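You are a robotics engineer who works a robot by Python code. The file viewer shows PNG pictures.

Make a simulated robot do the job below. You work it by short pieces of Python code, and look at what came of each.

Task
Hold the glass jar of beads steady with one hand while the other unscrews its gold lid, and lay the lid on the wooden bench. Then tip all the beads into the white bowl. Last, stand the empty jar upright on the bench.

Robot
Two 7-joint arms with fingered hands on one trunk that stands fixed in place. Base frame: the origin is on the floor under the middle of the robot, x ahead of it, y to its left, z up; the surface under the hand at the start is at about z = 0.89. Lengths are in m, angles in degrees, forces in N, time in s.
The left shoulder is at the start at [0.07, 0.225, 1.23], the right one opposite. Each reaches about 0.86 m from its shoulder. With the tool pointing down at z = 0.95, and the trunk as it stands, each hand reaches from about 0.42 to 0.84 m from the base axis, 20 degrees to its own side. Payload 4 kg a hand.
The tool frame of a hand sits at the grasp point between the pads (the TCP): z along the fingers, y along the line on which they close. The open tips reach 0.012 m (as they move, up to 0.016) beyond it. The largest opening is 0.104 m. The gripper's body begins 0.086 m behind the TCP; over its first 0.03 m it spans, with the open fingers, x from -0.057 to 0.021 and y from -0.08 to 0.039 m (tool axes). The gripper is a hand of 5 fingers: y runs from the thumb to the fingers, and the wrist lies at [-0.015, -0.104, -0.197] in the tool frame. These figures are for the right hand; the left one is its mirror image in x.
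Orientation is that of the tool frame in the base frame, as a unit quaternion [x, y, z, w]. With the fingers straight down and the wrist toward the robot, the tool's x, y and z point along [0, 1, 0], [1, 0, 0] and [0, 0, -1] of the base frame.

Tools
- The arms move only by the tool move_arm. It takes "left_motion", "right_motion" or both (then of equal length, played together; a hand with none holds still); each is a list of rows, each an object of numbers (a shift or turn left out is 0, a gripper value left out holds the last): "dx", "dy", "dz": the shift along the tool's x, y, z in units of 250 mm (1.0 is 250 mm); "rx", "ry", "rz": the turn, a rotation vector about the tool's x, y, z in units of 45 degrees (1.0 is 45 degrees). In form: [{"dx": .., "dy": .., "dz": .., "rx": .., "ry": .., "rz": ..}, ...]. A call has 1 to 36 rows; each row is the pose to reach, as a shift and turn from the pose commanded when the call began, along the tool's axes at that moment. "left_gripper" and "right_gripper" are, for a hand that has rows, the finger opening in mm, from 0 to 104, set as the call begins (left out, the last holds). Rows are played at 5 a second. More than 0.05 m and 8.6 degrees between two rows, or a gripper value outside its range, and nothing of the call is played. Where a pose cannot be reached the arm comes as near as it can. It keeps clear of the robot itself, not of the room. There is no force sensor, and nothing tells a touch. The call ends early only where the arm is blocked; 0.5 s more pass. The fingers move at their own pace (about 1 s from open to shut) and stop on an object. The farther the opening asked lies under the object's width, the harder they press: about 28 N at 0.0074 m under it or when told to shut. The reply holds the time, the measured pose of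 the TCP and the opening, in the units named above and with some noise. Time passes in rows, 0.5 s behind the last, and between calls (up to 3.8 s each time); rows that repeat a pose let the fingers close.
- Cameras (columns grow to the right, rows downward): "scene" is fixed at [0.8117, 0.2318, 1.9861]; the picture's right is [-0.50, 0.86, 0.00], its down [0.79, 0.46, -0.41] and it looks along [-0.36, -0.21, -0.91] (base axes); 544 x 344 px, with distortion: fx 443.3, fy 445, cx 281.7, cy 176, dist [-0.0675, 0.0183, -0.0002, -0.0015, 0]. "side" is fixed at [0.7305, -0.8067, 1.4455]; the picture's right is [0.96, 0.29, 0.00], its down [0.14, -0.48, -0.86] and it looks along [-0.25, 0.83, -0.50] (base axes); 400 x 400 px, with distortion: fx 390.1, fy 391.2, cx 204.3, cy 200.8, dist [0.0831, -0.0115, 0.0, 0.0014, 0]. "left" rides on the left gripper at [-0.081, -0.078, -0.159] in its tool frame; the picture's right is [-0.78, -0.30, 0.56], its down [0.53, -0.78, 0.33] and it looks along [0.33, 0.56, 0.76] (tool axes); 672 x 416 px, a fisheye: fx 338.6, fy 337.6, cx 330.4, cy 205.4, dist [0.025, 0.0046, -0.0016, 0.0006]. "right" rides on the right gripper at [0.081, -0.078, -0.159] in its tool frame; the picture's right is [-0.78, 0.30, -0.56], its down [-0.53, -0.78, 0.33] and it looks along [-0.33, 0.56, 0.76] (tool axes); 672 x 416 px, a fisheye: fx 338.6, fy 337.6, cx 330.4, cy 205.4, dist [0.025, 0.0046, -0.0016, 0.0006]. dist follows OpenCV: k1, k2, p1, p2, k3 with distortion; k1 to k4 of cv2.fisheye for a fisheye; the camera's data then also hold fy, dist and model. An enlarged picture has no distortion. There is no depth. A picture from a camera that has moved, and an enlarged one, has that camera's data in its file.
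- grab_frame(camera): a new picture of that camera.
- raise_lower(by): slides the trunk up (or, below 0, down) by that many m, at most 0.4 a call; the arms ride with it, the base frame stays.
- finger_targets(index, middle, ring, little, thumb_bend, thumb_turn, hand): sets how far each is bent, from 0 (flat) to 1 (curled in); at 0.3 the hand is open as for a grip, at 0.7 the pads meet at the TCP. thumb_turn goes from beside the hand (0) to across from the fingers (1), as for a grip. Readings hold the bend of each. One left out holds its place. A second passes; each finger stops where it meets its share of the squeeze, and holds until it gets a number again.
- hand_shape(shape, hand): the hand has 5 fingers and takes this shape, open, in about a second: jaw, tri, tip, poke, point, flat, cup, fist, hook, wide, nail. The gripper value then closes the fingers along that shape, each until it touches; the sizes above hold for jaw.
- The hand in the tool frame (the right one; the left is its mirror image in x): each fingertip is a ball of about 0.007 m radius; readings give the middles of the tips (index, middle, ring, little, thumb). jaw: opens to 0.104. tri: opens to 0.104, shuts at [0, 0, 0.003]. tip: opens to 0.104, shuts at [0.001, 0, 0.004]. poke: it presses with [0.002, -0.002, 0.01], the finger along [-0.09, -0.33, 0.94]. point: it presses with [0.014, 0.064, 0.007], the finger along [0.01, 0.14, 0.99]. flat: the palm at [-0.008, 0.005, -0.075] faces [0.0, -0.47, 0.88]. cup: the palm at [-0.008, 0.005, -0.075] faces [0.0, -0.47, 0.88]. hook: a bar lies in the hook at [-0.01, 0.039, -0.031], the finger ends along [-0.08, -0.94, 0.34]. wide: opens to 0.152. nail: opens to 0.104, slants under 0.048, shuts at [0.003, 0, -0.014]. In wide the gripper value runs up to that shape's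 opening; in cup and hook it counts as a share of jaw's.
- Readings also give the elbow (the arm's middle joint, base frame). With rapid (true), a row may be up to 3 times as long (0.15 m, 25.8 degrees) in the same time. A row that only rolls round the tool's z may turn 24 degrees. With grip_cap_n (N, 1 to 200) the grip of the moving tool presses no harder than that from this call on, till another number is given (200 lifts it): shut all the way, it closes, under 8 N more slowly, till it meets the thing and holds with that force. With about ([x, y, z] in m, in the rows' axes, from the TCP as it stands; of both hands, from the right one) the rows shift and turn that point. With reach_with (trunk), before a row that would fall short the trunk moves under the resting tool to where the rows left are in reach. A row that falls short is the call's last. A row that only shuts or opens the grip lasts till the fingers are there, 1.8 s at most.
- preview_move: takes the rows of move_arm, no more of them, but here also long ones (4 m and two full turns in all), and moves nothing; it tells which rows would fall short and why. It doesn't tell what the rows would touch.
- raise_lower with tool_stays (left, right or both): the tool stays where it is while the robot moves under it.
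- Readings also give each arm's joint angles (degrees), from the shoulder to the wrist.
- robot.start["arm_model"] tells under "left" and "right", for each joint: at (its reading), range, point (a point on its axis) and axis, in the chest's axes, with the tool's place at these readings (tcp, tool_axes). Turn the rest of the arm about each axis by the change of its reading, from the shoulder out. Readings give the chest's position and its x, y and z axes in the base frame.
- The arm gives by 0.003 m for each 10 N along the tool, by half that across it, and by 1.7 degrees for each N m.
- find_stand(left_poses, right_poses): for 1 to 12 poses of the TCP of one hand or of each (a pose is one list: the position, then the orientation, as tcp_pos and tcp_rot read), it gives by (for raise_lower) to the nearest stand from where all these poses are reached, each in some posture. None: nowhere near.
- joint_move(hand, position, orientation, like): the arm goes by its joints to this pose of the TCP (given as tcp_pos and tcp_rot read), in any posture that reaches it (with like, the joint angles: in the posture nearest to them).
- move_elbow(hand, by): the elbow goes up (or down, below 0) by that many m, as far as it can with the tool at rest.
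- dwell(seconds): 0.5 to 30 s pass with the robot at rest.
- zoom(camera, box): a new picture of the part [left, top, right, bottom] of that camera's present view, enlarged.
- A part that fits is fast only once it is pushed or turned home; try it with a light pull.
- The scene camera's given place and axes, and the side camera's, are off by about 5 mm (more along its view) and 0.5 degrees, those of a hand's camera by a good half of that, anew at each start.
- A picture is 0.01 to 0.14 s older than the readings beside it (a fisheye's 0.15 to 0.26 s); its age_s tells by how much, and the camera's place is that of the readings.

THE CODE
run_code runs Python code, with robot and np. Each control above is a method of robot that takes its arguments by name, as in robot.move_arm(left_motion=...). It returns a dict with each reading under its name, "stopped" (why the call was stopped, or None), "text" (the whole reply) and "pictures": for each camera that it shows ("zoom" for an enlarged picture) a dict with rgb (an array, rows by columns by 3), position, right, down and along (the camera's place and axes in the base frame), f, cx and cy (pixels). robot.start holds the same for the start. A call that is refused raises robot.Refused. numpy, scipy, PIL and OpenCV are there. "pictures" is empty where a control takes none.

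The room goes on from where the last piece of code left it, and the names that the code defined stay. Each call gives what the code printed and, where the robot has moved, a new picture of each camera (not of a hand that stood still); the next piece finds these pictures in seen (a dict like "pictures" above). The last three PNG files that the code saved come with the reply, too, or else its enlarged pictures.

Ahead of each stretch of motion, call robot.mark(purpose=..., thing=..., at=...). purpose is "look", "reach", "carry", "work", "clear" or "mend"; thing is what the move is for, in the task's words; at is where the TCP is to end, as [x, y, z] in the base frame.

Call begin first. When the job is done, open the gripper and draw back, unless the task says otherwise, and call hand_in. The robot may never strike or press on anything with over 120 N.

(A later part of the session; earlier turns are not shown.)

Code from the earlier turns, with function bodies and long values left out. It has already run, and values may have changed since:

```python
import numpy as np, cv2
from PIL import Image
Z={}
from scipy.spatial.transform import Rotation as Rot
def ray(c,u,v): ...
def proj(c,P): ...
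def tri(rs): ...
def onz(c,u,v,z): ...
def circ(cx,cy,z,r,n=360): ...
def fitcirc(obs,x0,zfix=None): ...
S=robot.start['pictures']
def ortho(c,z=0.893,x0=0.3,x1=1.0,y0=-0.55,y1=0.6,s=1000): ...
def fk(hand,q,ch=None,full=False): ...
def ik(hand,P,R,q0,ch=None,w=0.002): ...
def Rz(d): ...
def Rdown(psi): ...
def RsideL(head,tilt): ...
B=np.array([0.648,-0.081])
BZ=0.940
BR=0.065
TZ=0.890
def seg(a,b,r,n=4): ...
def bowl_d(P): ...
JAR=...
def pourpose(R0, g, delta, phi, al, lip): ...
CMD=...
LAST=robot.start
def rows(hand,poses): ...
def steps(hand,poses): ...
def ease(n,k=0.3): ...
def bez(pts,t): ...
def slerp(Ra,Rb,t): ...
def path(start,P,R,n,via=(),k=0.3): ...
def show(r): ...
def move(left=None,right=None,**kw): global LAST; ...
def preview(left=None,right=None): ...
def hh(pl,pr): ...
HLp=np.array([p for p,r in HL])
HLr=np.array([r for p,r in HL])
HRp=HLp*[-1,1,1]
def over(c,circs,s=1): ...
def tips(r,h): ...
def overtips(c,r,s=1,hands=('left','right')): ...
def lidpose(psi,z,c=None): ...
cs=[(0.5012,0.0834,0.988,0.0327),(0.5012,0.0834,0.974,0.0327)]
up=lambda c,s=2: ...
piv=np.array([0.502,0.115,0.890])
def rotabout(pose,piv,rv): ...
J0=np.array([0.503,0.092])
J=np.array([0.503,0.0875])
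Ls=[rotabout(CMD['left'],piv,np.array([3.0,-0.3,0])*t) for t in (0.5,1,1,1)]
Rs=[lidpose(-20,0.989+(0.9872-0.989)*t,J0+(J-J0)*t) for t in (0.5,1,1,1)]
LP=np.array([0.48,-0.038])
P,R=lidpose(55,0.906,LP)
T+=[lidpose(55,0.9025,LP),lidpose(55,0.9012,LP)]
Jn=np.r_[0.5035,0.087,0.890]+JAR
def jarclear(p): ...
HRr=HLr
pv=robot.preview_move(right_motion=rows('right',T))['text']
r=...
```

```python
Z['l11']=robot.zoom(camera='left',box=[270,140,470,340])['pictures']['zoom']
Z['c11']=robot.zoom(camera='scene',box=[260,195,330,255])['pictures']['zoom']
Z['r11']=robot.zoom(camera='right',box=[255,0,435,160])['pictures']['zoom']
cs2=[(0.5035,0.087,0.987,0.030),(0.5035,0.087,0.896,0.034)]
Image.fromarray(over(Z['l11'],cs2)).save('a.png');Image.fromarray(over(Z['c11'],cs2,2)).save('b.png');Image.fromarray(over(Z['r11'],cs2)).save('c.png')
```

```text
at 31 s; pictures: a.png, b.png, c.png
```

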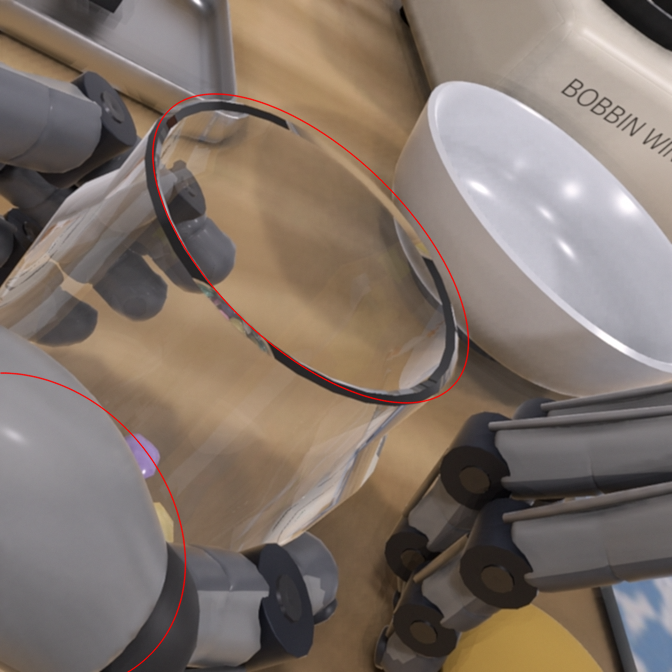

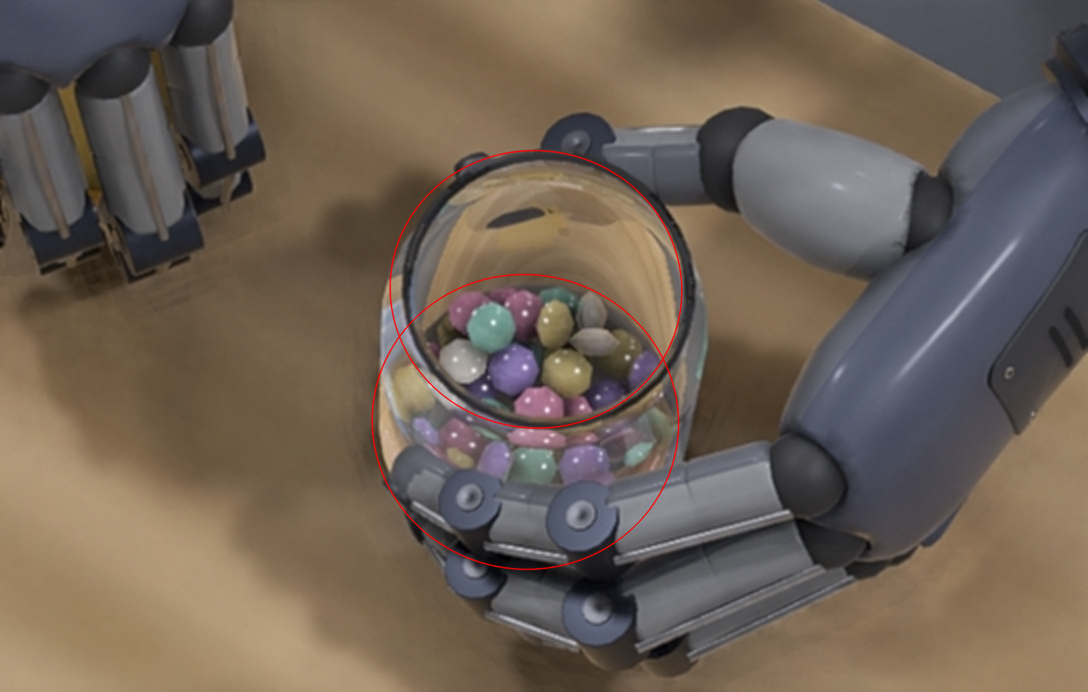

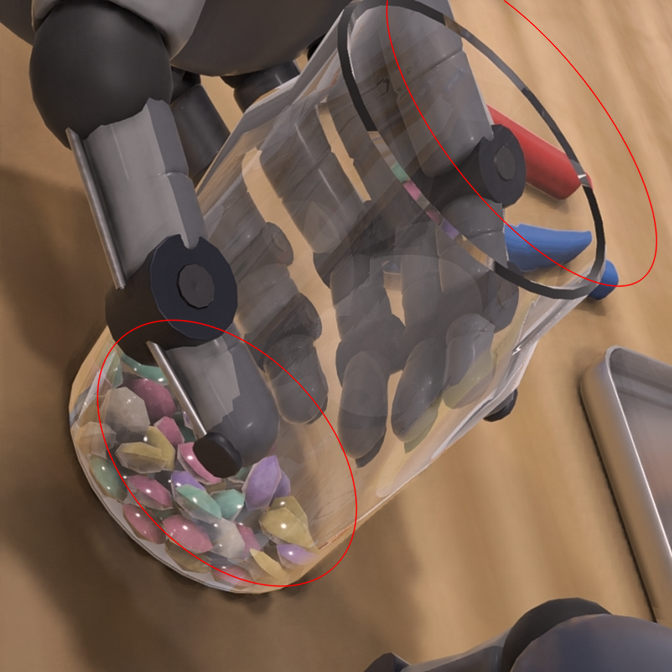

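```python
JB=np.array([0.5035,0.087,0.890])
RLg=CMD['left'][1].copy();gL=CMD['left'][0]-JB
JAR=np.concatenate([circ(0,0,z,r,36) for z,r in [(0,0.03),(0.006,0.034),(0.02,0.034),(0.035,0.034),(0.05,0.034),(0.06,0.034),(0.072,0.034),(0.082,0.030),(0.094,0.030)]])
def pourpose(delta,phi,al,lip):
    d=np.array([np.cos(np.radians(phi)),np.sin(np.radians(phi)),0]);ax=np.cross([0,0,1],d)
    Rt=Rot.from_rotvec(ax*np.radians(al)).as_matrix()
    base=lip-Rt@(d*0.030+[0,0,0.094]);Rj=Rt@Rz(delta)
    return base+Rj@gL,Rj@RLg,base,Rj
def winder_d(P):
    lo=np.array([0.73,-0.40,0.89]);hi=np.array([0.92,-0.08,0.975])
    return np.linalg.norm(np.maximum(0,np.maximum(lo-P,P-hi)),axis=1)
for delta,rel in [(-15,-35),(-15,-25),(-25,-25),(-25,-15),(-5,-25)]:
    phi=-70+delta+rel
    d=np.array([np.cos(np.radians(phi)),np.sin(np.radians(phi)),0])
    q=LAST['left_joint angles']
    for al in [0,45,70,90,105,120,135,150]:
        lipz=np.interp(al,[0,45,90,105,120,150],[1.06,1.02,0.956,0.946,0.942,0.945])
        lip=np.r_[B,lipz]-d*0.02
        P,R,base,Rj=pourpose(delta,phi,al,lip)
        q,e,a=ik('left',P,R,q)
        H=P+HLp@R.T;Jp=base+JAR@Rj.T
        if al>=90: print(delta,rel,al,np.round(q),round(e,4),'hand-bowl %.3f jar-bowl %.3f hand-table %.3f winder %.3f'%((bowl_d(H)-HLr).min(),bowl_d(Jp).min(),(H[:,2]-HLr).min()-TZ,(winder_d(H)-HLr).min()),'cam',H[-1],'elb',fk('left',q,None,True)[2][3])
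```

```text
-15 -35 90 [ 71.  18. -92.  87.  -4. -54.  73.] 0.0 hand-bowl 0.001 jar-bowl 0.012 hand-table 0.049 winder 0.028 cam [ 0.502 -0.068  1.031] elb [0.372 0.311 1.127]
-15 -35 105 [ 70.  15. -94.  86. -11. -61.  64.] 0.0 hand-bowl 0.003 jar-bowl 0.014 hand-table 0.051 winder 0.024 cam [ 0.494 -0.083  0.998] elb [0.374 0.291 1.119]
-15 -35 120 [ 69.  11. -96.  85. -18. -66.  54.] 0.0 hand-bowl 0.010 jar-bowl 0.021 hand-table 0.046 winder 0.025 cam [ 0.489 -0.092  0.966] elb [0.374 0.27  1.109]
-15 -35 135 [ 67.   8. -97.  82. -25. -70.  43.] 0.0 hand-bowl 0.020 jar-bowl 0.031 hand-table 0.019 winder 0.032 cam [ 0.488 -0.094  0.939] elb [0.371 0.25  1.097]
-15 -35 150 [ 64.   5. -97.  79. -34. -71.  32.] 0.0 hand-bowl 0.025 jar-bowl 0.038 hand-table -0.008 winder 0.038 cam [ 0.49  -0.09   0.912] elb [0.365 0.234 1.081]
-15 -25 90 [ 78.  13. -96.  86.  12. -67.  70.] 0.0 hand-bowl 0.006 jar-bowl 0.012 hand-table 0.053 winder 0.036 cam [ 0.512 -0.097  1.054] elb [0.387 0.282 1.158]
-15 -25 105 [ 77.   8. -98.  82.   7. -76.  62.] 0.0 hand-bowl 0.008 jar-bowl 0.014 hand-table 0.056 winder 0.031 cam [ 0.504 -0.118  1.019] elb [0.39  0.25  1.151]
-15 -25 120 [ 75.   2. -99.  78.  -0. -82.  51.] 0.0 hand-bowl 0.014 jar-bowl 0.021 hand-table 0.063 winder 0.028 cam [ 0.499 -0.133  0.986] elb [0.388 0.218 1.139]
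-15 -25 135 [ 71.  -3. -99.  73.  -9. -86.  40.] 0.0 hand-bowl 0.025 jar-bowl 0.031 hand-table 0.035 winder 0.028 cam [ 0.496 -0.14   0.955] elb [0.38  0.189 1.121]
-15 -25 150 [ 66.  -7. -98.  66. -21. -87.  28.] 0.0 hand-bowl 0.030 jar-bowl 0.038 hand-table 0.003 winder 0.032 cam [ 0.497 -0.138  0.923] elb [0.366 0.164 1.096]
-25 -25 90 [ 52.  11. -59.  85.   3. -59.  32.] 0.0 hand-bowl 0.006 jar-bowl 0.012 hand-table 0.053 winder 0.024 cam [ 0.511 -0.073  1.054] elb [0.335 0.27  1.037]
-25 -25 105 [ 54.   9. -66.  84.  -8. -63.  31.] 0.0 hand-bowl 0.008 jar-bowl 0.014 hand-table 0.056 winder 0.021 cam [ 0.5   -0.093  1.019] elb [0.341 0.257 1.043]
-25 -25 120 [ 56.   6. -73.  82. -17. -68.  28.] 0.0 hand-bowl 0.014 jar-bowl 0.021 hand-table 0.063 winder 0.021 cam [ 0.492 -0.106  0.986] elb [0.345 0.241 1.048]
-25 -25 135 [ 57.   3. -79.  79. -26. -72.  23.] 0.0 hand-bowl 0.025 jar-bowl 0.031 hand-table 0.035 winder 0.026 cam [ 0.488 -0.112  0.955] elb [0.348 0.222 1.05 ]
-25 -25 150 [ 56.  -0. -84.  75. -35. -74.  18.] 0.0 hand-bowl 0.030 jar-bowl 0.038 hand-table 0.003 winder 0.033 cam [ 0.489 -0.111  0.923] elb [0.345 0.204 1.048]
-25 -15 90 [ 62.   8. -67.  81.  11. -74.  40.] 0.0 hand-bowl 0.013 jar-bowl 0.012 hand-table 0.059 winder 0.034 cam [ 0.524 -0.102  1.074] elb [0.363 0.254 1.08 ]
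-25 -15 105 [ 65.   4. -76.  77.   4. -80.  38.] 0.0 hand-bowl 0.013 jar-bowl 0.014 hand-table 0.061 winder 0.028 cam [ 0.515 -0.128  1.039] elb [0.371 0.227 1.094]
-25 -15 120 [ 67.  -2. -83.  72.  -2. -85.  35.] 0.0 hand-bowl 0.019 jar-bowl 0.021 hand-table 0.068 winder 0.026 cam [ 0.508 -0.147  1.003] elb [0.373 0.195 1.102]
-25 -15 135 [ 67.  -8. -88.  65. -10. -89.  28.] 0.0 hand-bowl 0.029 jar-bowl 0.031 hand-table 0.049 winder 0.027 cam [ 0.504 -0.158  0.969] elb [0.368 0.161 1.101]
-25 -15 150 [ 64. -13. -91.  57. -20. -90.  21.] 0.0 hand-bowl 0.036 jar-bowl 0.038 hand-table 0.013 winder 0.029 cam [ 0.504 -0.159  0.933] elb [0.353 0.13  1.089]
-5 -25 90 [ 67.   9. -82.  84.   3. -81.  65.] 0.0 hand-bowl 0.006 jar-bowl 0.012 hand-table 0.053 winder 0.049 cam [ 0.517 -0.121  1.054] elb [0.374 0.258 1.104]
-5 -25 105 [ 69.   3. -87.  78.  -1. -86.  57.] 0.0 hand-bowl 0.008 jar-bowl 0.014 hand-table 0.056 winder 0.041 cam [ 0.513 -0.143  1.019] elb [0.378 0.223 1.11 ]
-5 -25 120 [ 68.  -3. -91.  72.  -6. -90.  47.] 0.0 hand-bowl 0.014 jar-bowl 0.021 hand-table 0.063 winder 0.035 cam [ 0.51  -0.158  0.986] elb [0.375 0.187 1.109]
-5 -25 135 [ 66.  -9. -92.  64. -14. -92.  36.] 0.0 hand-bowl 0.025 jar-bowl 0.031 hand-table 0.035 winder 0.033 cam [ 0.509 -0.165  0.955] elb [0.365 0.154 1.1  ]
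-5 -25 150 [ 63. -14. -92.  55. -24. -92.  25.] 0.0 hand-bowl 0.030 jar-bowl 0.038 hand-table 0.003 winder 0.032 cam [ 0.509 -0.164  0.923] elb [0.349 0.124 1.084]
at 31 s; pictures: none, as the robot has not moved
```

```python
Pend=np.array([0.47,-0.33,1.07])
robot.mark(purpose='clear',thing='gold lid',at=[float(v) for v in Pend])
r=move(right=[CMD['right']],right_gripper=88)
P0=CMD['right'][0]
T=path(CMD['right'],Pend,Rdown(45),13,via=[P0+[0,0,0.10],P0+[0,-0.06,0.17]],k=0.33)
print(steps('right',T))
if r['right_finger_gap']>0.072:
    r=move(right=T)
    uv=proj(S['side'],[0.49,0.02,0.92])[0]
    Z['s12']=robot.zoom(camera='side',box=[int(uv[0]-45),int(uv[1]-45),int(uv[0]+45),int(uv[1]+45)])['pictures']['zoom']
    Image.fromarray(up(Z['s12'])).save('a.png')
```

```text
left pos [0.507 0.076 0.94 ] err mm [0.7 0.3 0.1] rot err [ 0.2 -0.3  0.3] gap 0.0509 q [6.0, 40.4, -36.6, 117.8, -0.4, -23.4, 114.2] elbow [0.1152, 0.4302, 0.9784]
   tips [[-0.0061, 0.0329, 0.0041], [0.0101, 0.0349, 0.0041], [0.0273, 0.038, -0.0002], [0.0417, 0.0361, -0.0122], [0.0004, -0.0346, 0.003]] bend [0.5, 0.48, 0.47, 0.5, 0.54, 1.0]
right pos [ 0.476 -0.035  0.902] err mm [-1.3  1.6  1.1] rot err [ 0.1  0.2 -0. ] gap 0.0872 q [77.7, 38.8, -99.4, 111.2, 57.5, -43.7, 28.7] elbow [0.3327, -0.4167, 1.1702]
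   tips [[0.0057, 0.0516, 0.0031], [-0.0109, 0.0507, 0.0033], [-0.028, 0.0514, 0.0002], [-0.0427, 0.0508, -0.0157], [0.0, -0.0514, 0.0031]] bend [0.36, 0.37, 0.36, 0.37, 0.37, 0.98]
stopped None clock 32.5 chest [-0.0004, 0.0003, 1.231]
(np.float64(0.0519), np.float64(1.1))
Traceback (most recent call last):
  File "code24", line 9, in <module>
    r=move(right=T)
  File "code7", line 37, in move
    r=robot.move_arm(**a);LAST=r
Refused: row 9 steps farther than a row can; nothing moved
at 33 s; pictures: scene, right, side
```

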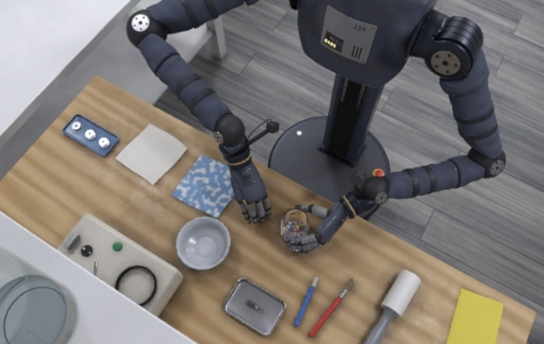

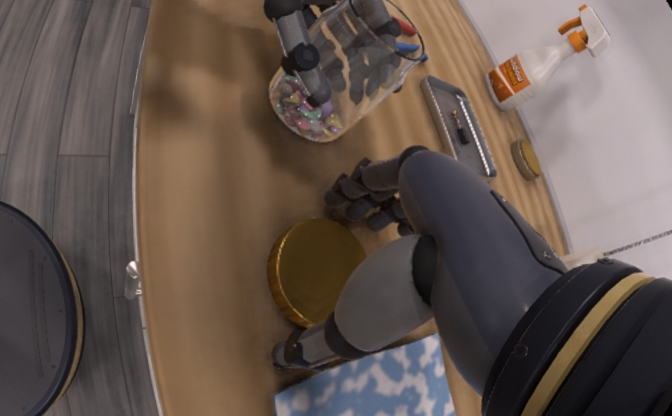

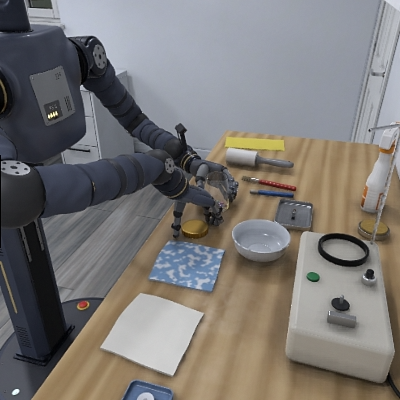

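```python
T=path(CMD['right'],Pend,Rdown(45),14,via=[P0+[0,0,0.10],P0+[0,-0.11,0.17]],k=0.3)
print(steps('right',T))
r=move(right=T)
uv=proj(S['side'],[0.49,0.02,0.92])[0]
Z['s12']=robot.zoom(camera='side',box=[int(uv[0]-45),int(uv[1]-45),int(uv[0]+45),int(uv[1]+45)])['pictures']['zoom']
Image.fromarray(up(Z['s12'])).save('a.png')
# plan the carry to the bowl
DEL=-20;PHI=-110
dP=np.array([np.cos(np.radians(PHI)),np.sin(np.radians(PHI)),0]);axP=np.cross([0,0,1],dP)
def jarpose(center,al,delta):
    Rj=Rot.from_rotvec(axP*np.radians(al)).as_matrix()@Rz(delta);base=center-Rj@[0,0,0.047]
    return base+Rj@gL,Rj@RLg,base,Rj
def lipat(al):
    z=np.interp(al,[60,75,90,105,120,135,150,160],[0.995,0.975,0.959,0.949,0.944,0.947,0.958,0.97])
    back=np.interp(al,[60,105,150],[0.022,0.02,0.012])
    return np.r_[B,z]-dP*back
def pp(al): return pourpose(DEL,PHI,al,lipat(al))
def report(Ps):
    for P,R,base,Rj in Ps:
        H=P+HLp@R.T;Jp=base+JAR@Rj.T
        print(P,'al %.0f hand-bowl %.3f jar-bowl %.3f hand-table %.3f jar-table %.3f winder %.3f hands %.3f'%(np.degrees(np.arccos(Rj[2,2].clip(-1,1))),(bowl_d(H)-HLr).min(),bowl_d(Jp).min(),(H[:,2]-HLr).min()-TZ,Jp[:,2].min()-TZ,(winder_d(H)-HLr).min(),hh((P,R),CMD['right'])[0]))
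A0=65
_,_,b,Rj=pp(A0);C1=b+Rj@[0,0,0.047];C0=JB+[0,0,0.047]
sm=lambda t:t*t*(3-2*t)
CAR=[jarpose(bez([C0,C0+[0,0,0.075],C1+[-0.04,0.04,0.03],C1],t),A0*max(0,(t-0.15)/0.85)**1.3,DEL*sm(t)) for t in ease(17,0.25)]
report(CAR)
POUR=[pp(a) for a in np.r_[np.linspace(70,90,5),np.arange(92.5,150.1,2.5)]]
report(POUR[::2])
preview(left=[p[:2] for p in CAR+POUR[::2]])
```

```text
(np.float64(0.0453), np.float64(1.0))
left pos [0.506 0.076 0.94 ] err mm [0.4 0.3 0.3] rot err [ 0.2 -0.2 -0. ] gap 0.0511 q [5.4, 39.9, -36.5, 116.7, -1.0, -22.2, 114.1] elbow [0.1094, 0.4285, 0.981]
   tips [[-0.0061, 0.0329, 0.0041], [0.0111, 0.036, 0.004], [0.0273, 0.0385, -0.0004], [0.0417, 0.0361, -0.0122], [0.0004, -0.0346, 0.003]] bend [0.5, 0.48, 0.47, 0.5, 0.54, 1.0]
right pos [ 0.47  -0.329  1.072] err mm [-0.3  0.8  2.1] rot err [ 0.1 -0.  -0. ] gap 0.0872 q [90.1, 83.3, -84.6, 113.0, 102.7, -59.3, -17.7] elbow [0.127, -0.5524, 1.2406]
   tips [[0.0057, 0.0516, 0.0031], [-0.0109, 0.0507, 0.0033], [-0.028, 0.0514, 0.0002], [-0.0424, 0.0512, -0.0155], [0.0, -0.0514, 0.0031]] bend [0.36, 0.37, 0.36, 0.37, 0.37, 0.98]
stopped None clock 35.8 chest [0.0004, -0.0009, 1.2391]
[0.506 0.076 0.942] al 0 hand-bowl 0.119 jar-bowl 0.123 hand-table 0.007 jar-table 0.002 winder 0.236 hands 0.357
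[0.506 0.075 0.948] al 0 hand-bowl 0.119 jar-bowl 0.122 hand-table 0.013 jar-table 0.008 winder 0.236 hands 0.355
[0.508 0.075 0.957] al 0 hand-bowl 0.118 jar-bowl 0.120 hand-table 0.023 jar-table 0.017 winder 0.233 hands 0.351
[0.514 0.072 0.969] al 0 hand-bowl 0.116 jar-bowl 0.115 hand-table 0.034 jar-table 0.029 winder 0.228 hands 0.345
[0.523 0.068 0.981] al 3 hand-bowl 0.112 jar-bowl 0.107 hand-table 0.049 jar-table 0.040 winder 0.217 hands 0.337
[0.535 0.062 0.991] al 7 hand-bowl 0.104 jar-bowl 0.096 hand-table 0.062 jar-table 0.049 winder 0.204 hands 0.330
[0.549 0.055 0.998] al 12 hand-bowl 0.096 jar-bowl 0.085 hand-table 0.073 jar-table 0.055 winder 0.188 hands 0.323
[0.566 0.047 1.003] al 18 hand-bowl 0.088 jar-bowl 0.074 hand-table 0.083 jar-table 0.059 winder 0.171 hands 0.318
[0.583 0.038 1.006] al 24 hand-bowl 0.081 jar-bowl 0.063 hand-table 0.091 jar-table 0.063 winder 0.153 hands 0.313
[0.601 0.028 1.007] al 30 hand-bowl 0.075 jar-bowl 0.054 hand-table 0.094 jar-table 0.064 winder 0.133 hands 0.310
[0.618 0.019 1.006] al 37 hand-bowl 0.065 jar-bowl 0.046 hand-table 0.092 jar-table 0.065 winder 0.114 hands 0.300
[0.635 0.009 1.004] al 44 hand-bowl 0.052 jar-bowl 0.039 hand-table 0.088 jar-table 0.064 winder 0.094 hands 0.275
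[0.651 0.    0.999] al 51 hand-bowl 0.040 jar-bowl 0.033 hand-table 0.083 jar-table 0.063 winder 0.076 hands 0.249
[ 0.662 -0.007  0.994] al 57 hand-bowl 0.031 jar-bowl 0.029 hand-table 0.077 jar-table 0.061 winder 0.062 hands 0.227
[ 0.669 -0.013  0.99 ] al 61 hand-bowl 0.025 jar-bowl 0.025 hand-table 0.073 jar-table 0.059 winder 0.053 hands 0.211
[ 0.673 -0.016  0.988] al 64 hand-bowl 0.021 jar-bowl 0.022 hand-table 0.070 jar-table 0.058 winder 0.047 hands 0.202
[ 0.674 -0.017  0.987] al 65 hand-bowl 0.020 jar-bowl 0.022 hand-table 0.069 jar-table 0.058 winder 0.046 hands 0.199
[ 0.674 -0.017  0.984] al 70 hand-bowl 0.017 jar-bowl 0.021 hand-table 0.066 jar-table 0.058 winder 0.044 hands 0.187
[ 0.673 -0.018  0.98 ] al 80 hand-bowl 0.014 jar-bowl 0.018 hand-table 0.062 jar-table 0.060 winder 0.041 hands 0.165
[ 0.672 -0.021  0.978] al 90 hand-bowl 0.012 jar-bowl 0.015 hand-table 0.059 jar-table 0.065 winder 0.037 hands 0.148
[ 0.672 -0.023  0.978] al 95 hand-bowl 0.013 jar-bowl 0.016 hand-table 0.060 jar-table 0.064 winder 0.035 hands 0.141
[ 0.671 -0.025  0.978] al 100 hand-bowl 0.013 jar-bowl 0.016 hand-table 0.061 jar-table 0.062 winder 0.033 hands 0.137
[ 0.67  -0.028  0.978] al 105 hand-bowl 0.013 jar-bowl 0.017 hand-table 0.061 jar-table 0.059 winder 0.031 hands 0.134
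[ 0.669 -0.031  0.98 ] al 110 hand-bowl 0.015 jar-bowl 0.019 hand-table 0.064 jar-table 0.057 winder 0.030 hands 0.132
[ 0.667 -0.035  0.981] al 115 hand-bowl 0.016 jar-bowl 0.021 hand-table 0.066 jar-table 0.056 winder 0.028 hands 0.130
[ 0.666 -0.039  0.982] al 120 hand-bowl 0.018 jar-bowl 0.024 hand-table 0.068 jar-table 0.054 winder 0.027 hands 0.129
[ 0.665 -0.043  0.985] al 125 hand-bowl 0.022 jar-bowl 0.028 hand-table 0.067 jar-table 0.055 winder 0.027 hands 0.129
[ 0.663 -0.047  0.989] al 130 hand-bowl 0.027 jar-bowl 0.032 hand-table 0.056 jar-table 0.056 winder 0.028 hands 0.125
[ 0.661 -0.051  0.991] al 135 hand-bowl 0.031 jar-bowl 0.037 hand-table 0.045 jar-table 0.057 winder 0.029 hands 0.117
[ 0.66  -0.056  0.996] al 140 hand-bowl 0.038 jar-bowl 0.042 hand-table 0.037 jar-table 0.061 winder 0.032 hands 0.111
[ 0.658 -0.06   1.001] al 145 hand-bowl 0.043 jar-bowl 0.045 hand-table 0.029 jar-table 0.064 winder 0.036 hands 0.106
[ 0.656 -0.065  1.005] al 150 hand-bowl 0.046 jar-bowl 0.046 hand-table 0.021 jar-table 0.068 winder 0.039 hands 0.102
L steps (np.float64(0.0201), np.float64(10.0))
every row is in reach
left fingertips at the last pose, as now bent (base frame): [[0.684, -0.084, 1.004], [0.686, -0.082, 1.021], [0.685, -0.083, 1.038], [0.676, -0.087, 1.054], [0.631, -0.043, 1.0]]
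at 36 s; pictures: scene, right, side, a.png
```

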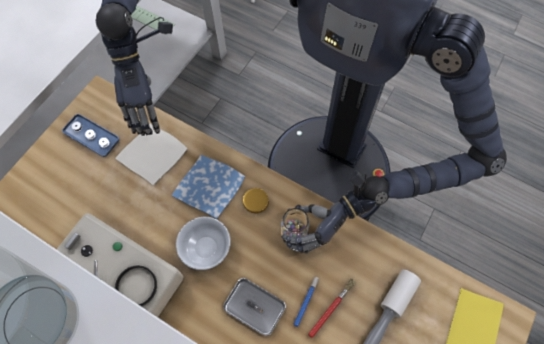

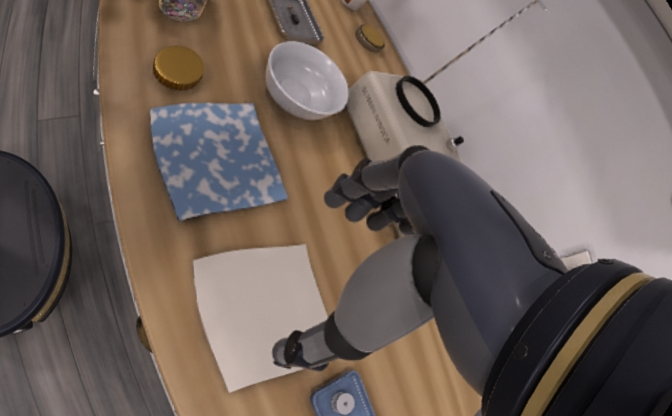

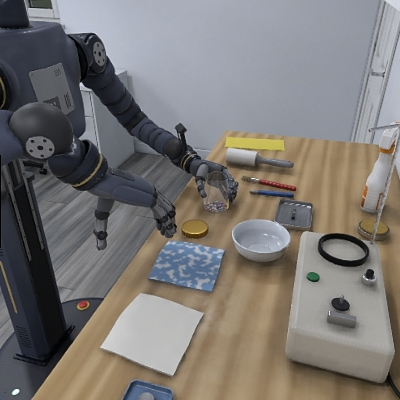

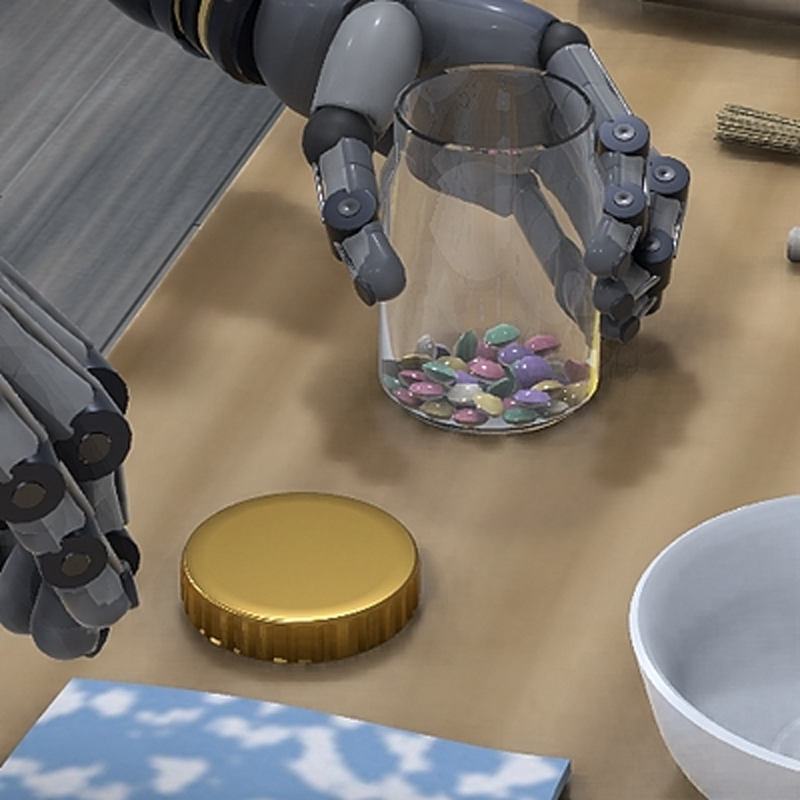

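```python
T=[p[:2] for p in CAR];print(steps('left',T))
robot.mark(purpose='carry',thing='glass jar of beads',at=[float(v) for v in T[-1][0]])
r=move(left=T)
def jarover(c,pose,s=1):
    _,_,base,Rj=pose
    im=cv2.resize(c['rgb'],None,fx=s,fy=s,interpolation=cv2.INTER_CUBIC).copy()
    for pts in (base+circ(0,0,0.094,0.0297)@Rj.T,base+circ(0,0,0.006,0.034)@Rj.T,circ(B[0],B[1],BZ,BR)):
        uv=(proj(c,pts)+0.5)*s-0.5
        cv2.polylines(im,[np.round(uv*16).astype(np.int32)],True,(255,0,0),1,cv2.LINE_AA,4)
    return im
def looks(pose,ov=True):
    a=robot.zoom(camera='side',box=[215,170,315,270])['pictures']['zoom']
    b=robot.zoom(camera='scene',box=[155,200,285,285])['pictures']['zoom']
    c=robot.zoom(camera='left',box=[270,120,530,380])['pictures']['zoom']
    for n,x,s in (('a',a,2),('b',b,2),('c',c,1)):
        Image.fromarray(jarover(x,pose,s) if ov else up(x,s)).save(n+'.png')
    return a,b,c
_=looks(CAR[-1])
```

```text
(np.float64(0.0201), np.float64(7.3))
left pos [ 0.674 -0.018  0.986] err mm [ 0.4 -1.1 -0.2] rot err [-0.   0.3 -0.1] gap 0.0507 q [69.9, 20.7, -79.4, 85.5, 26.7, -54.1, 66.1] elbow [0.3692, 0.3218, 1.1344]
   tips [[-0.0047, 0.0325, 0.0044], [0.0111, 0.036, 0.004], [0.0273, 0.0385, -0.0004], [0.0417, 0.0361, -0.0122], [-0.0003, -0.0329, 0.0024]] bend [0.5, 0.48, 0.47, 0.5, 0.54, 1.0]
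right pos [ 0.469 -0.329  1.071] err mm [-0.7  0.9  1.4] rot err [ 0.1 -0.  -0. ] gap 0.0872 q [90.1, 83.3, -84.7, 113.0, 102.7, -59.3, -17.6] elbow [0.127, -0.5524, 1.2406]
   tips [[0.0057, 0.0516, 0.0031], [-0.0109, 0.0507, 0.0033], [-0.028, 0.0514, 0.0002], [-0.0424, 0.0512, -0.0155], [0.0, -0.0514, 0.0031]] bend [0.36, 0.37, 0.36, 0.37, 0.37, 0.98]
stopped None clock 39.6 chest [-0.0004, -0.0006, 1.239]
at 40 s; pictures: scene, left, side, a.png, b.png, c.png
```

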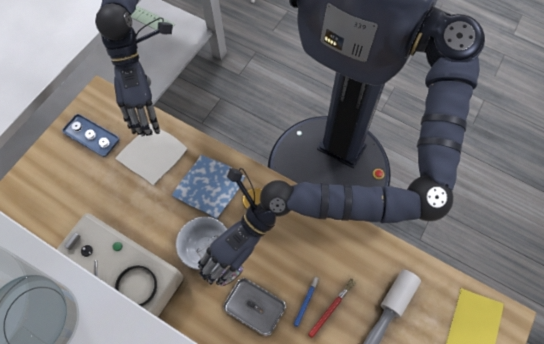

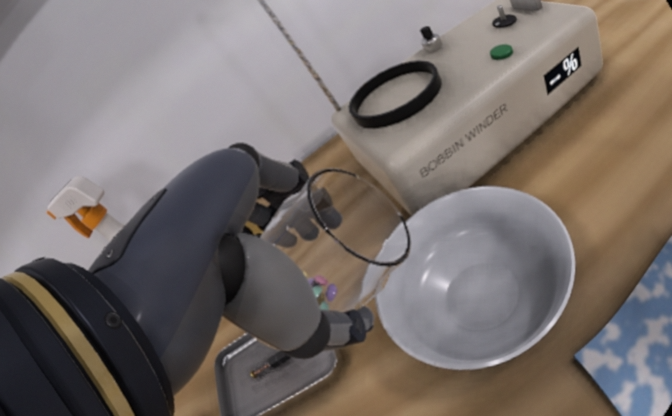

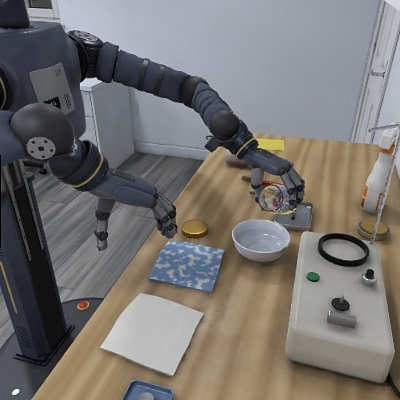

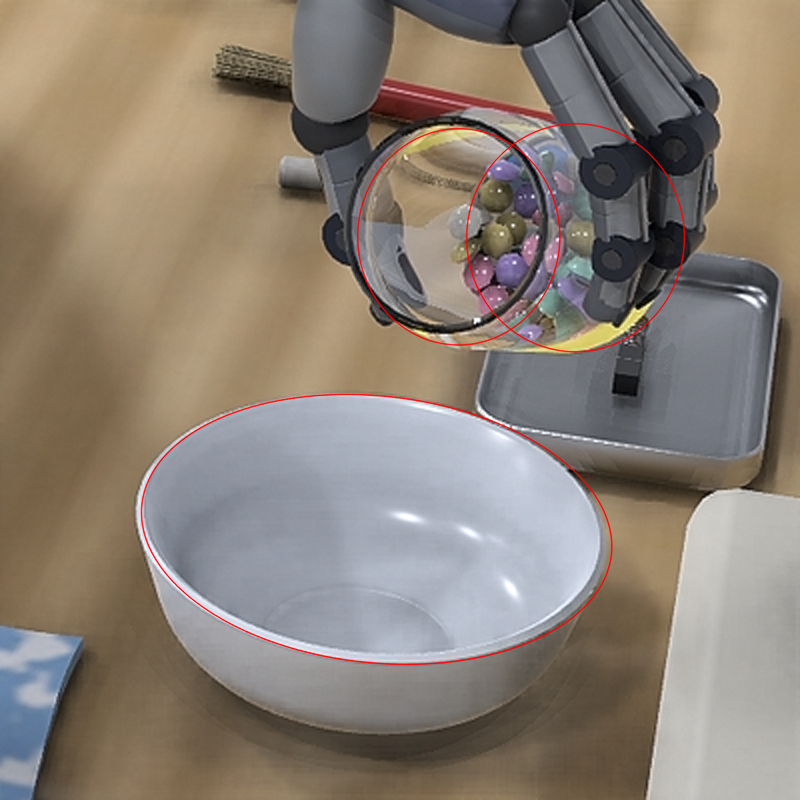

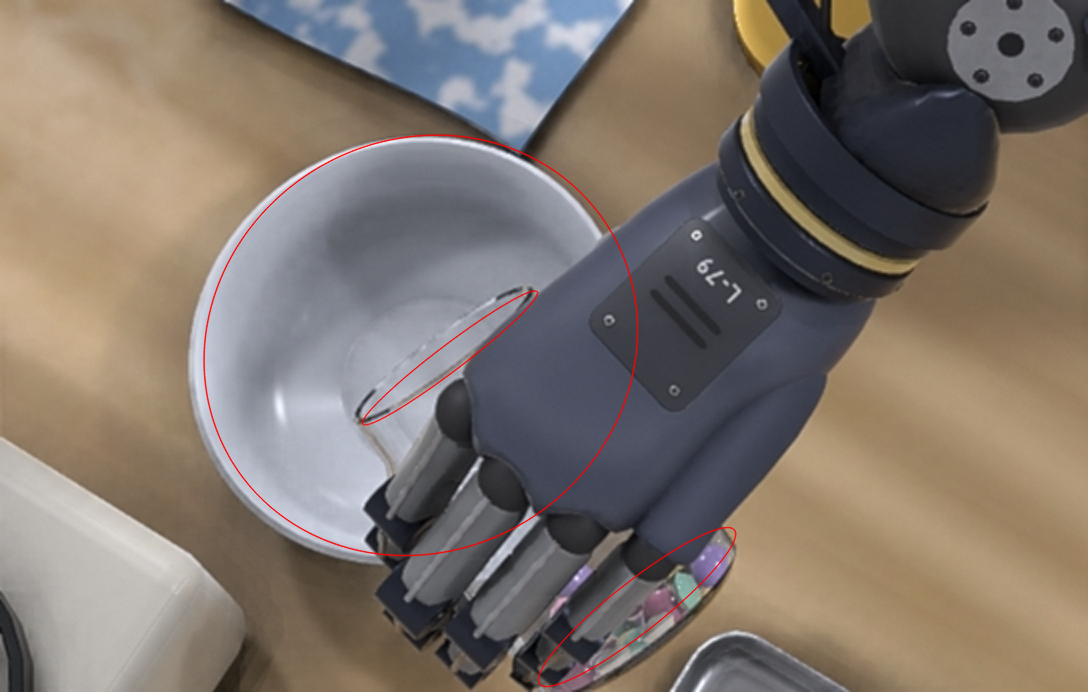

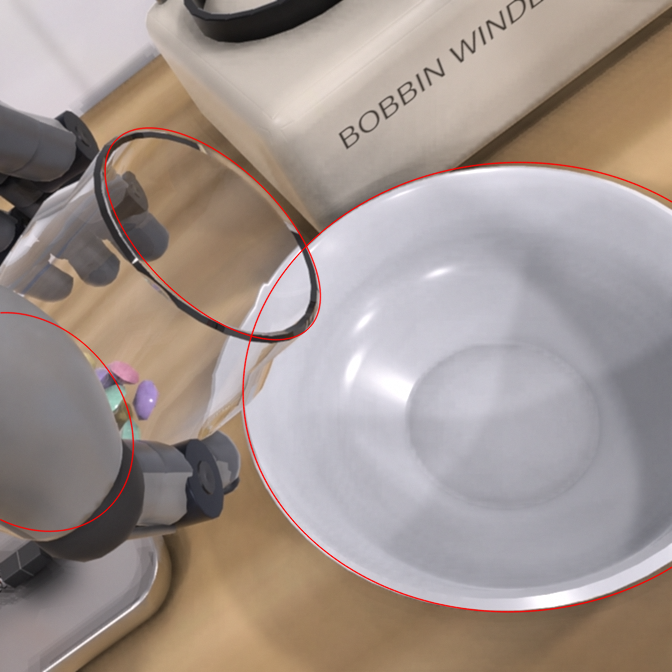

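```python
als=np.r_[68,73,79,85,90,np.arange(93,135.1,2.0)]
PO=[pp(a) for a in als];T=[p[:2] for p in PO];print(len(T),steps('left',T),als[-1])
robot.mark(purpose='work',thing='beads into the white bowl',at=[float(v) for v in T[-1][0]])
r=move(left=T)
_=looks(PO[-1],False)
```

```text
27 (np.float64(0.0026), np.float64(6.0)) 135.0
left pos [ 0.661 -0.053  0.991] err mm [-0.5 -1.7 -0.8] rot err [0.1 0.  0.1] gap 0.0495 q [70.1, -6.3, -96.6, 68.3, -6.7, -87.9, 36.1] elbow [0.3758, 0.1695, 1.1263]
   tips [[-0.0061, 0.0325, 0.0041], [0.011, 0.0349, 0.004], [0.0273, 0.0385, -0.0004], [0.0429, 0.0362, -0.0127], [-0.0028, -0.0327, 0.0016]] bend [0.5, 0.48, 0.47, 0.5, 0.54, 0.99]
right pos [ 0.469 -0.33   1.071] err mm [-1.   0.4  1.2] rot err [ 0.1 -0.  -0. ] gap 0.0872 q [90.2, 83.3, -84.5, 113.0, 102.8, -59.5, -17.6] elbow [0.127, -0.5539, 1.2398]
   tips [[0.0057, 0.0516, 0.0031], [-0.0109, 0.0507, 0.0033], [-0.028, 0.0514, 0.0002], [-0.0424, 0.0512, -0.0155], [0.0, -0.0514, 0.0031]] bend [0.36, 0.37, 0.36, 0.37, 0.37, 0.98]
stopped None clock 45.4 chest [-0.0003, -0.0005, 1.2361]
at 46 s; pictures: scene, left, side, a.png, b.png, c.png
```

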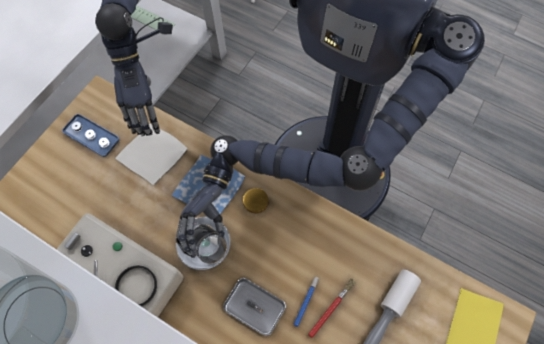

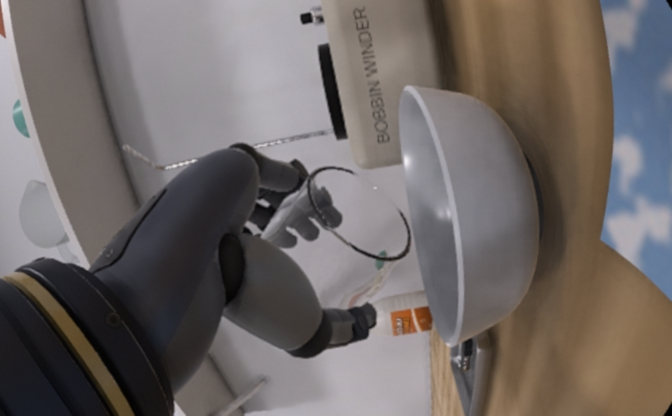

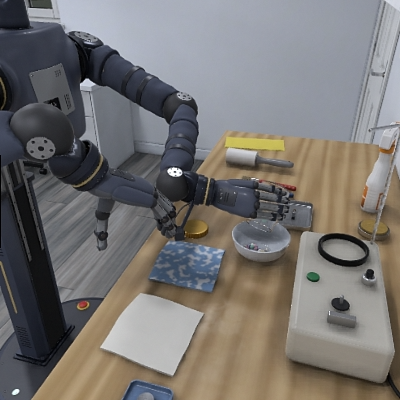

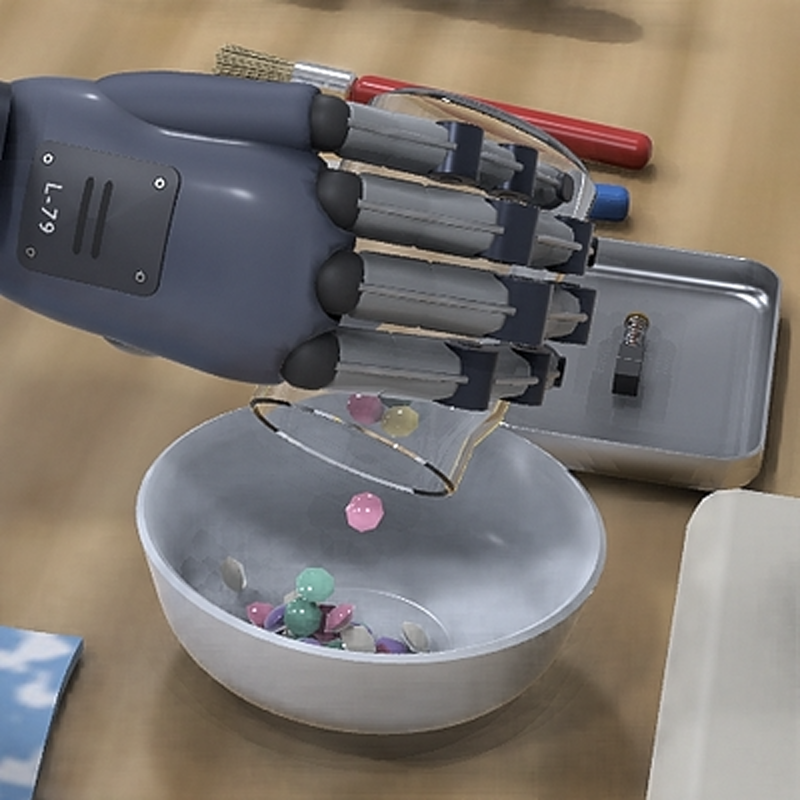

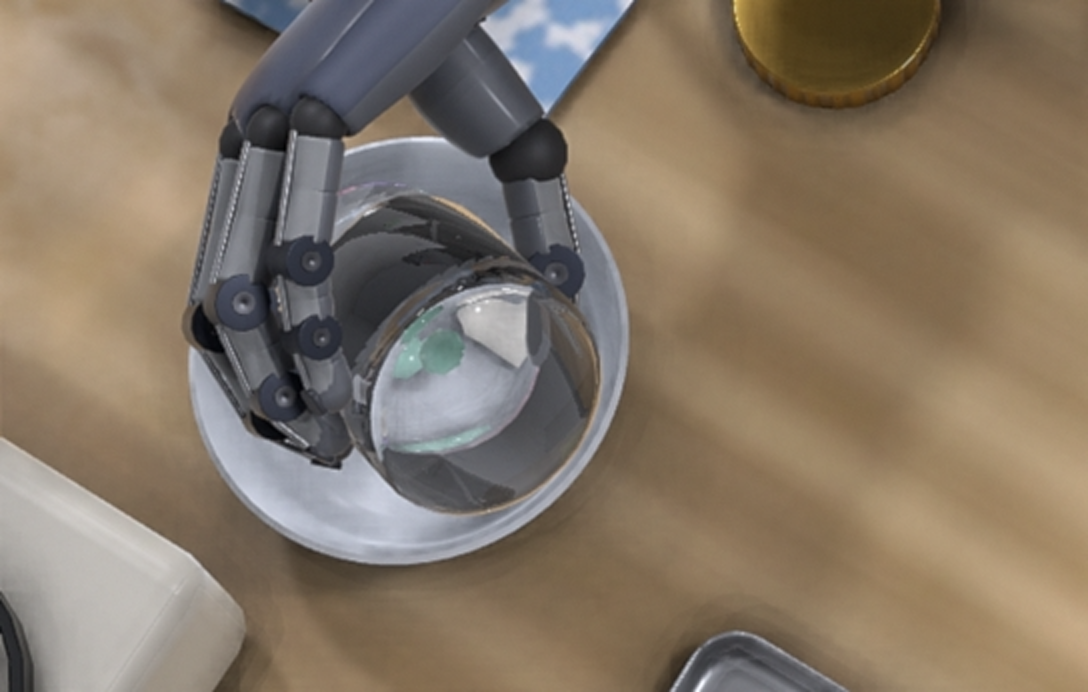

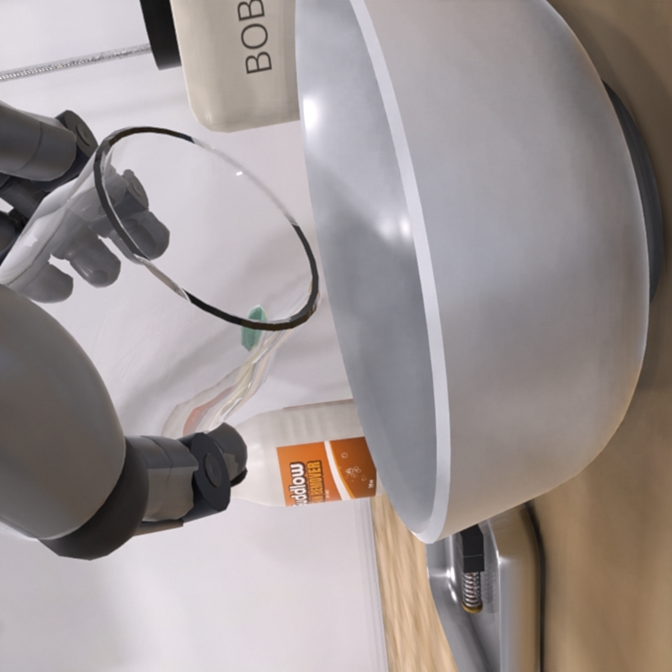

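```python
als=[137.5,140,143,146,149,151,152,152,152]
PO=[pp(a) for a in als];T=[p[:2] for p in PO];report(PO[-1:])
robot.mark(purpose='work',thing='beads into the white bowl',at=[float(v) for v in T[-1][0]])
r=move(left=T)
_=looks(PO[-1],False)
```

```text
[ 0.656 -0.067  1.008] al 152 hand-bowl 0.048 jar-bowl 0.047 hand-table 0.019 jar-table 0.070 winder 0.041 hands 0.101
left pos [ 0.656 -0.068  1.008] err mm [-0.1 -1.8  0. ] rot err [0.1 0.1 0.2] gap 0.0492 q [64.5, -12.0, -94.4, 60.5, -21.3, -89.6, 22.0] elbow [0.3576, 0.1362, 1.1022]
   tips [[-0.0061, 0.0325, 0.0041], [0.011, 0.0349, 0.004], [0.0273, 0.0385, -0.0004], [0.0429, 0.0362, -0.0127], [-0.003, -0.032, 0.0019]] bend [0.5, 0.48, 0.47, 0.5, 0.54, 0.99]
right pos [ 0.469 -0.33   1.071] err mm [-0.8  0.5  1.3] rot err [ 0.1 -0.  -0. ] gap 0.0872 q [90.1, 83.3, -84.6, 113.0, 102.7, -59.4, -17.6] elbow [0.1263, -0.5507, 1.2442]
   tips [[0.0057, 0.0516, 0.0031], [-0.0109, 0.0507, 0.0033], [-0.028, 0.0514, 0.0002], [-0.0424, 0.0512, -0.0155], [0.0, -0.0514, 0.0031]] bend [0.36, 0.37, 0.36, 0.37, 0.37, 0.98]
stopped None clock 48.1 chest [0.0002, -0.0008, 1.2392]
at 48 s; pictures: scene, left, side, a.png, b.png, c.png
```

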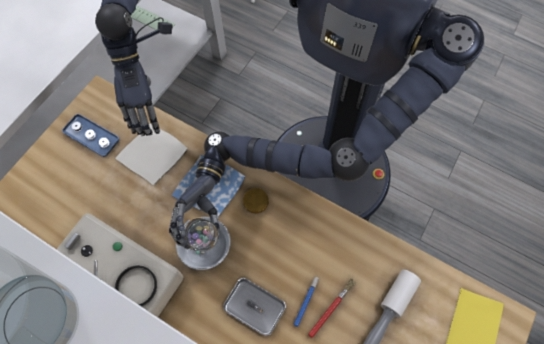

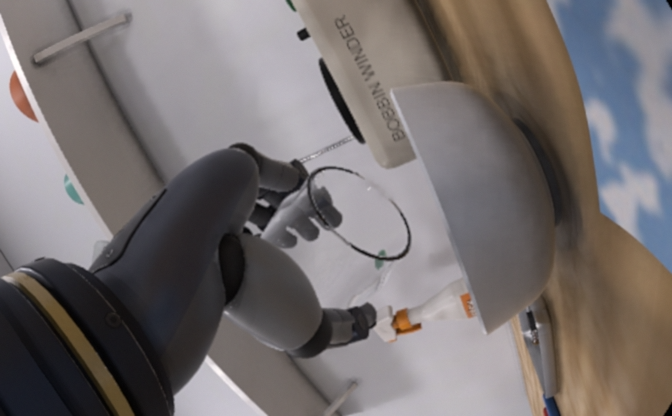

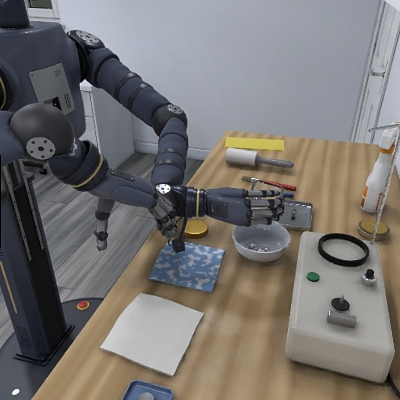

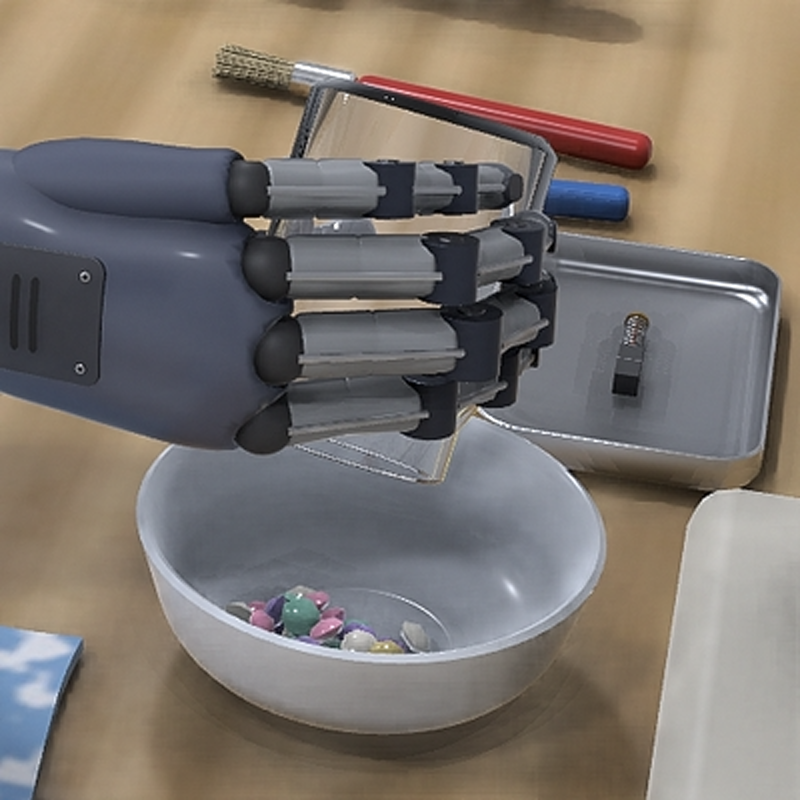

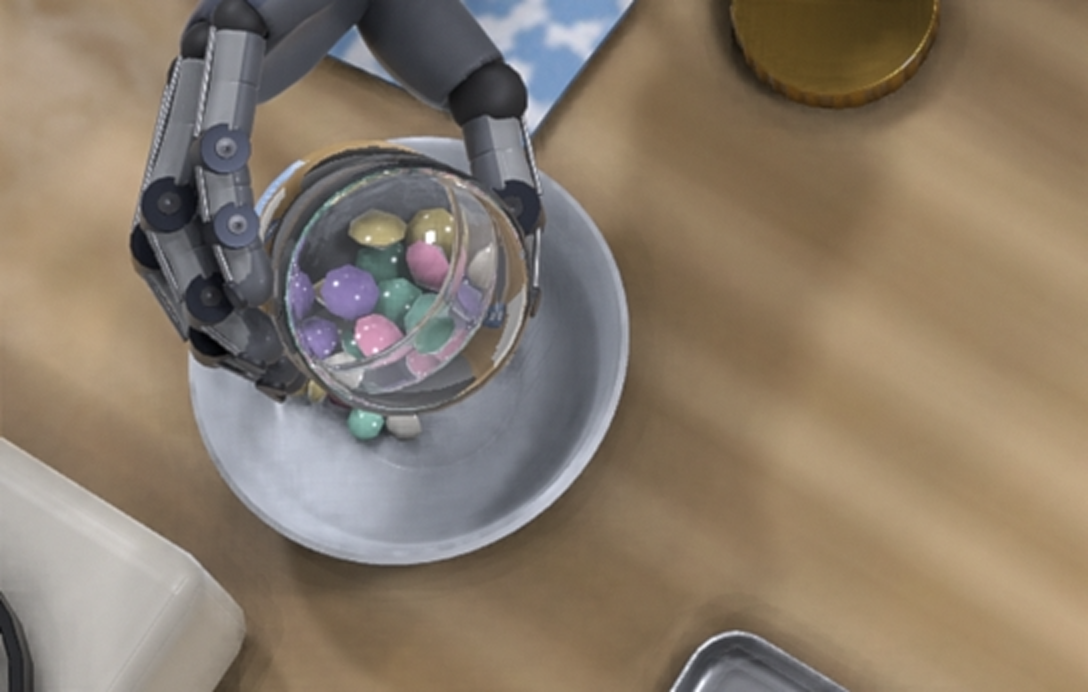

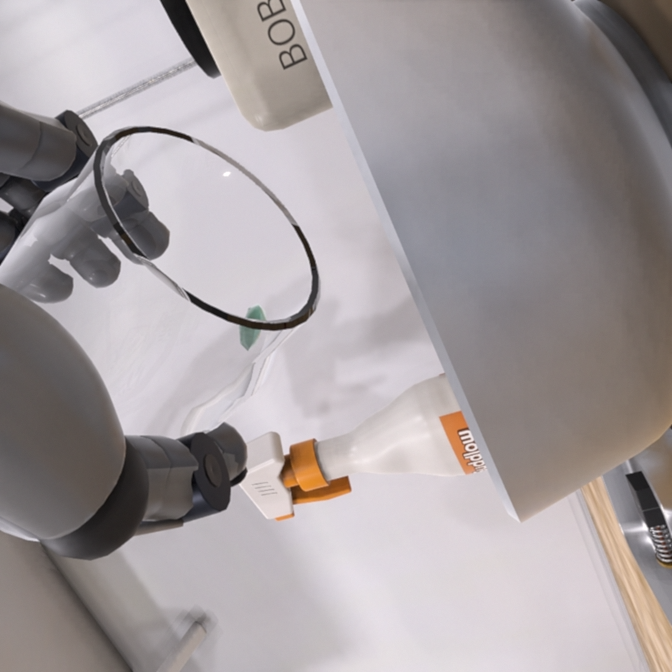

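```python
a=robot.zoom(camera='left',box=[345,220,425,300])['pictures']['zoom']
b=robot.zoom(camera='right',box=[260,0,380,120])['pictures']['zoom']
c=robot.zoom(camera='scene',box=[170,210,240,260])['pictures']['zoom']
Image.fromarray(a['rgb']).save('a.png');Image.fromarray(b['rgb']).save('b.png');Image.fromarray(up(c)).save('c.png')
ZB=(a,b,c)
```

```text
at 48 s; pictures: a.png, b.png, c.png
```

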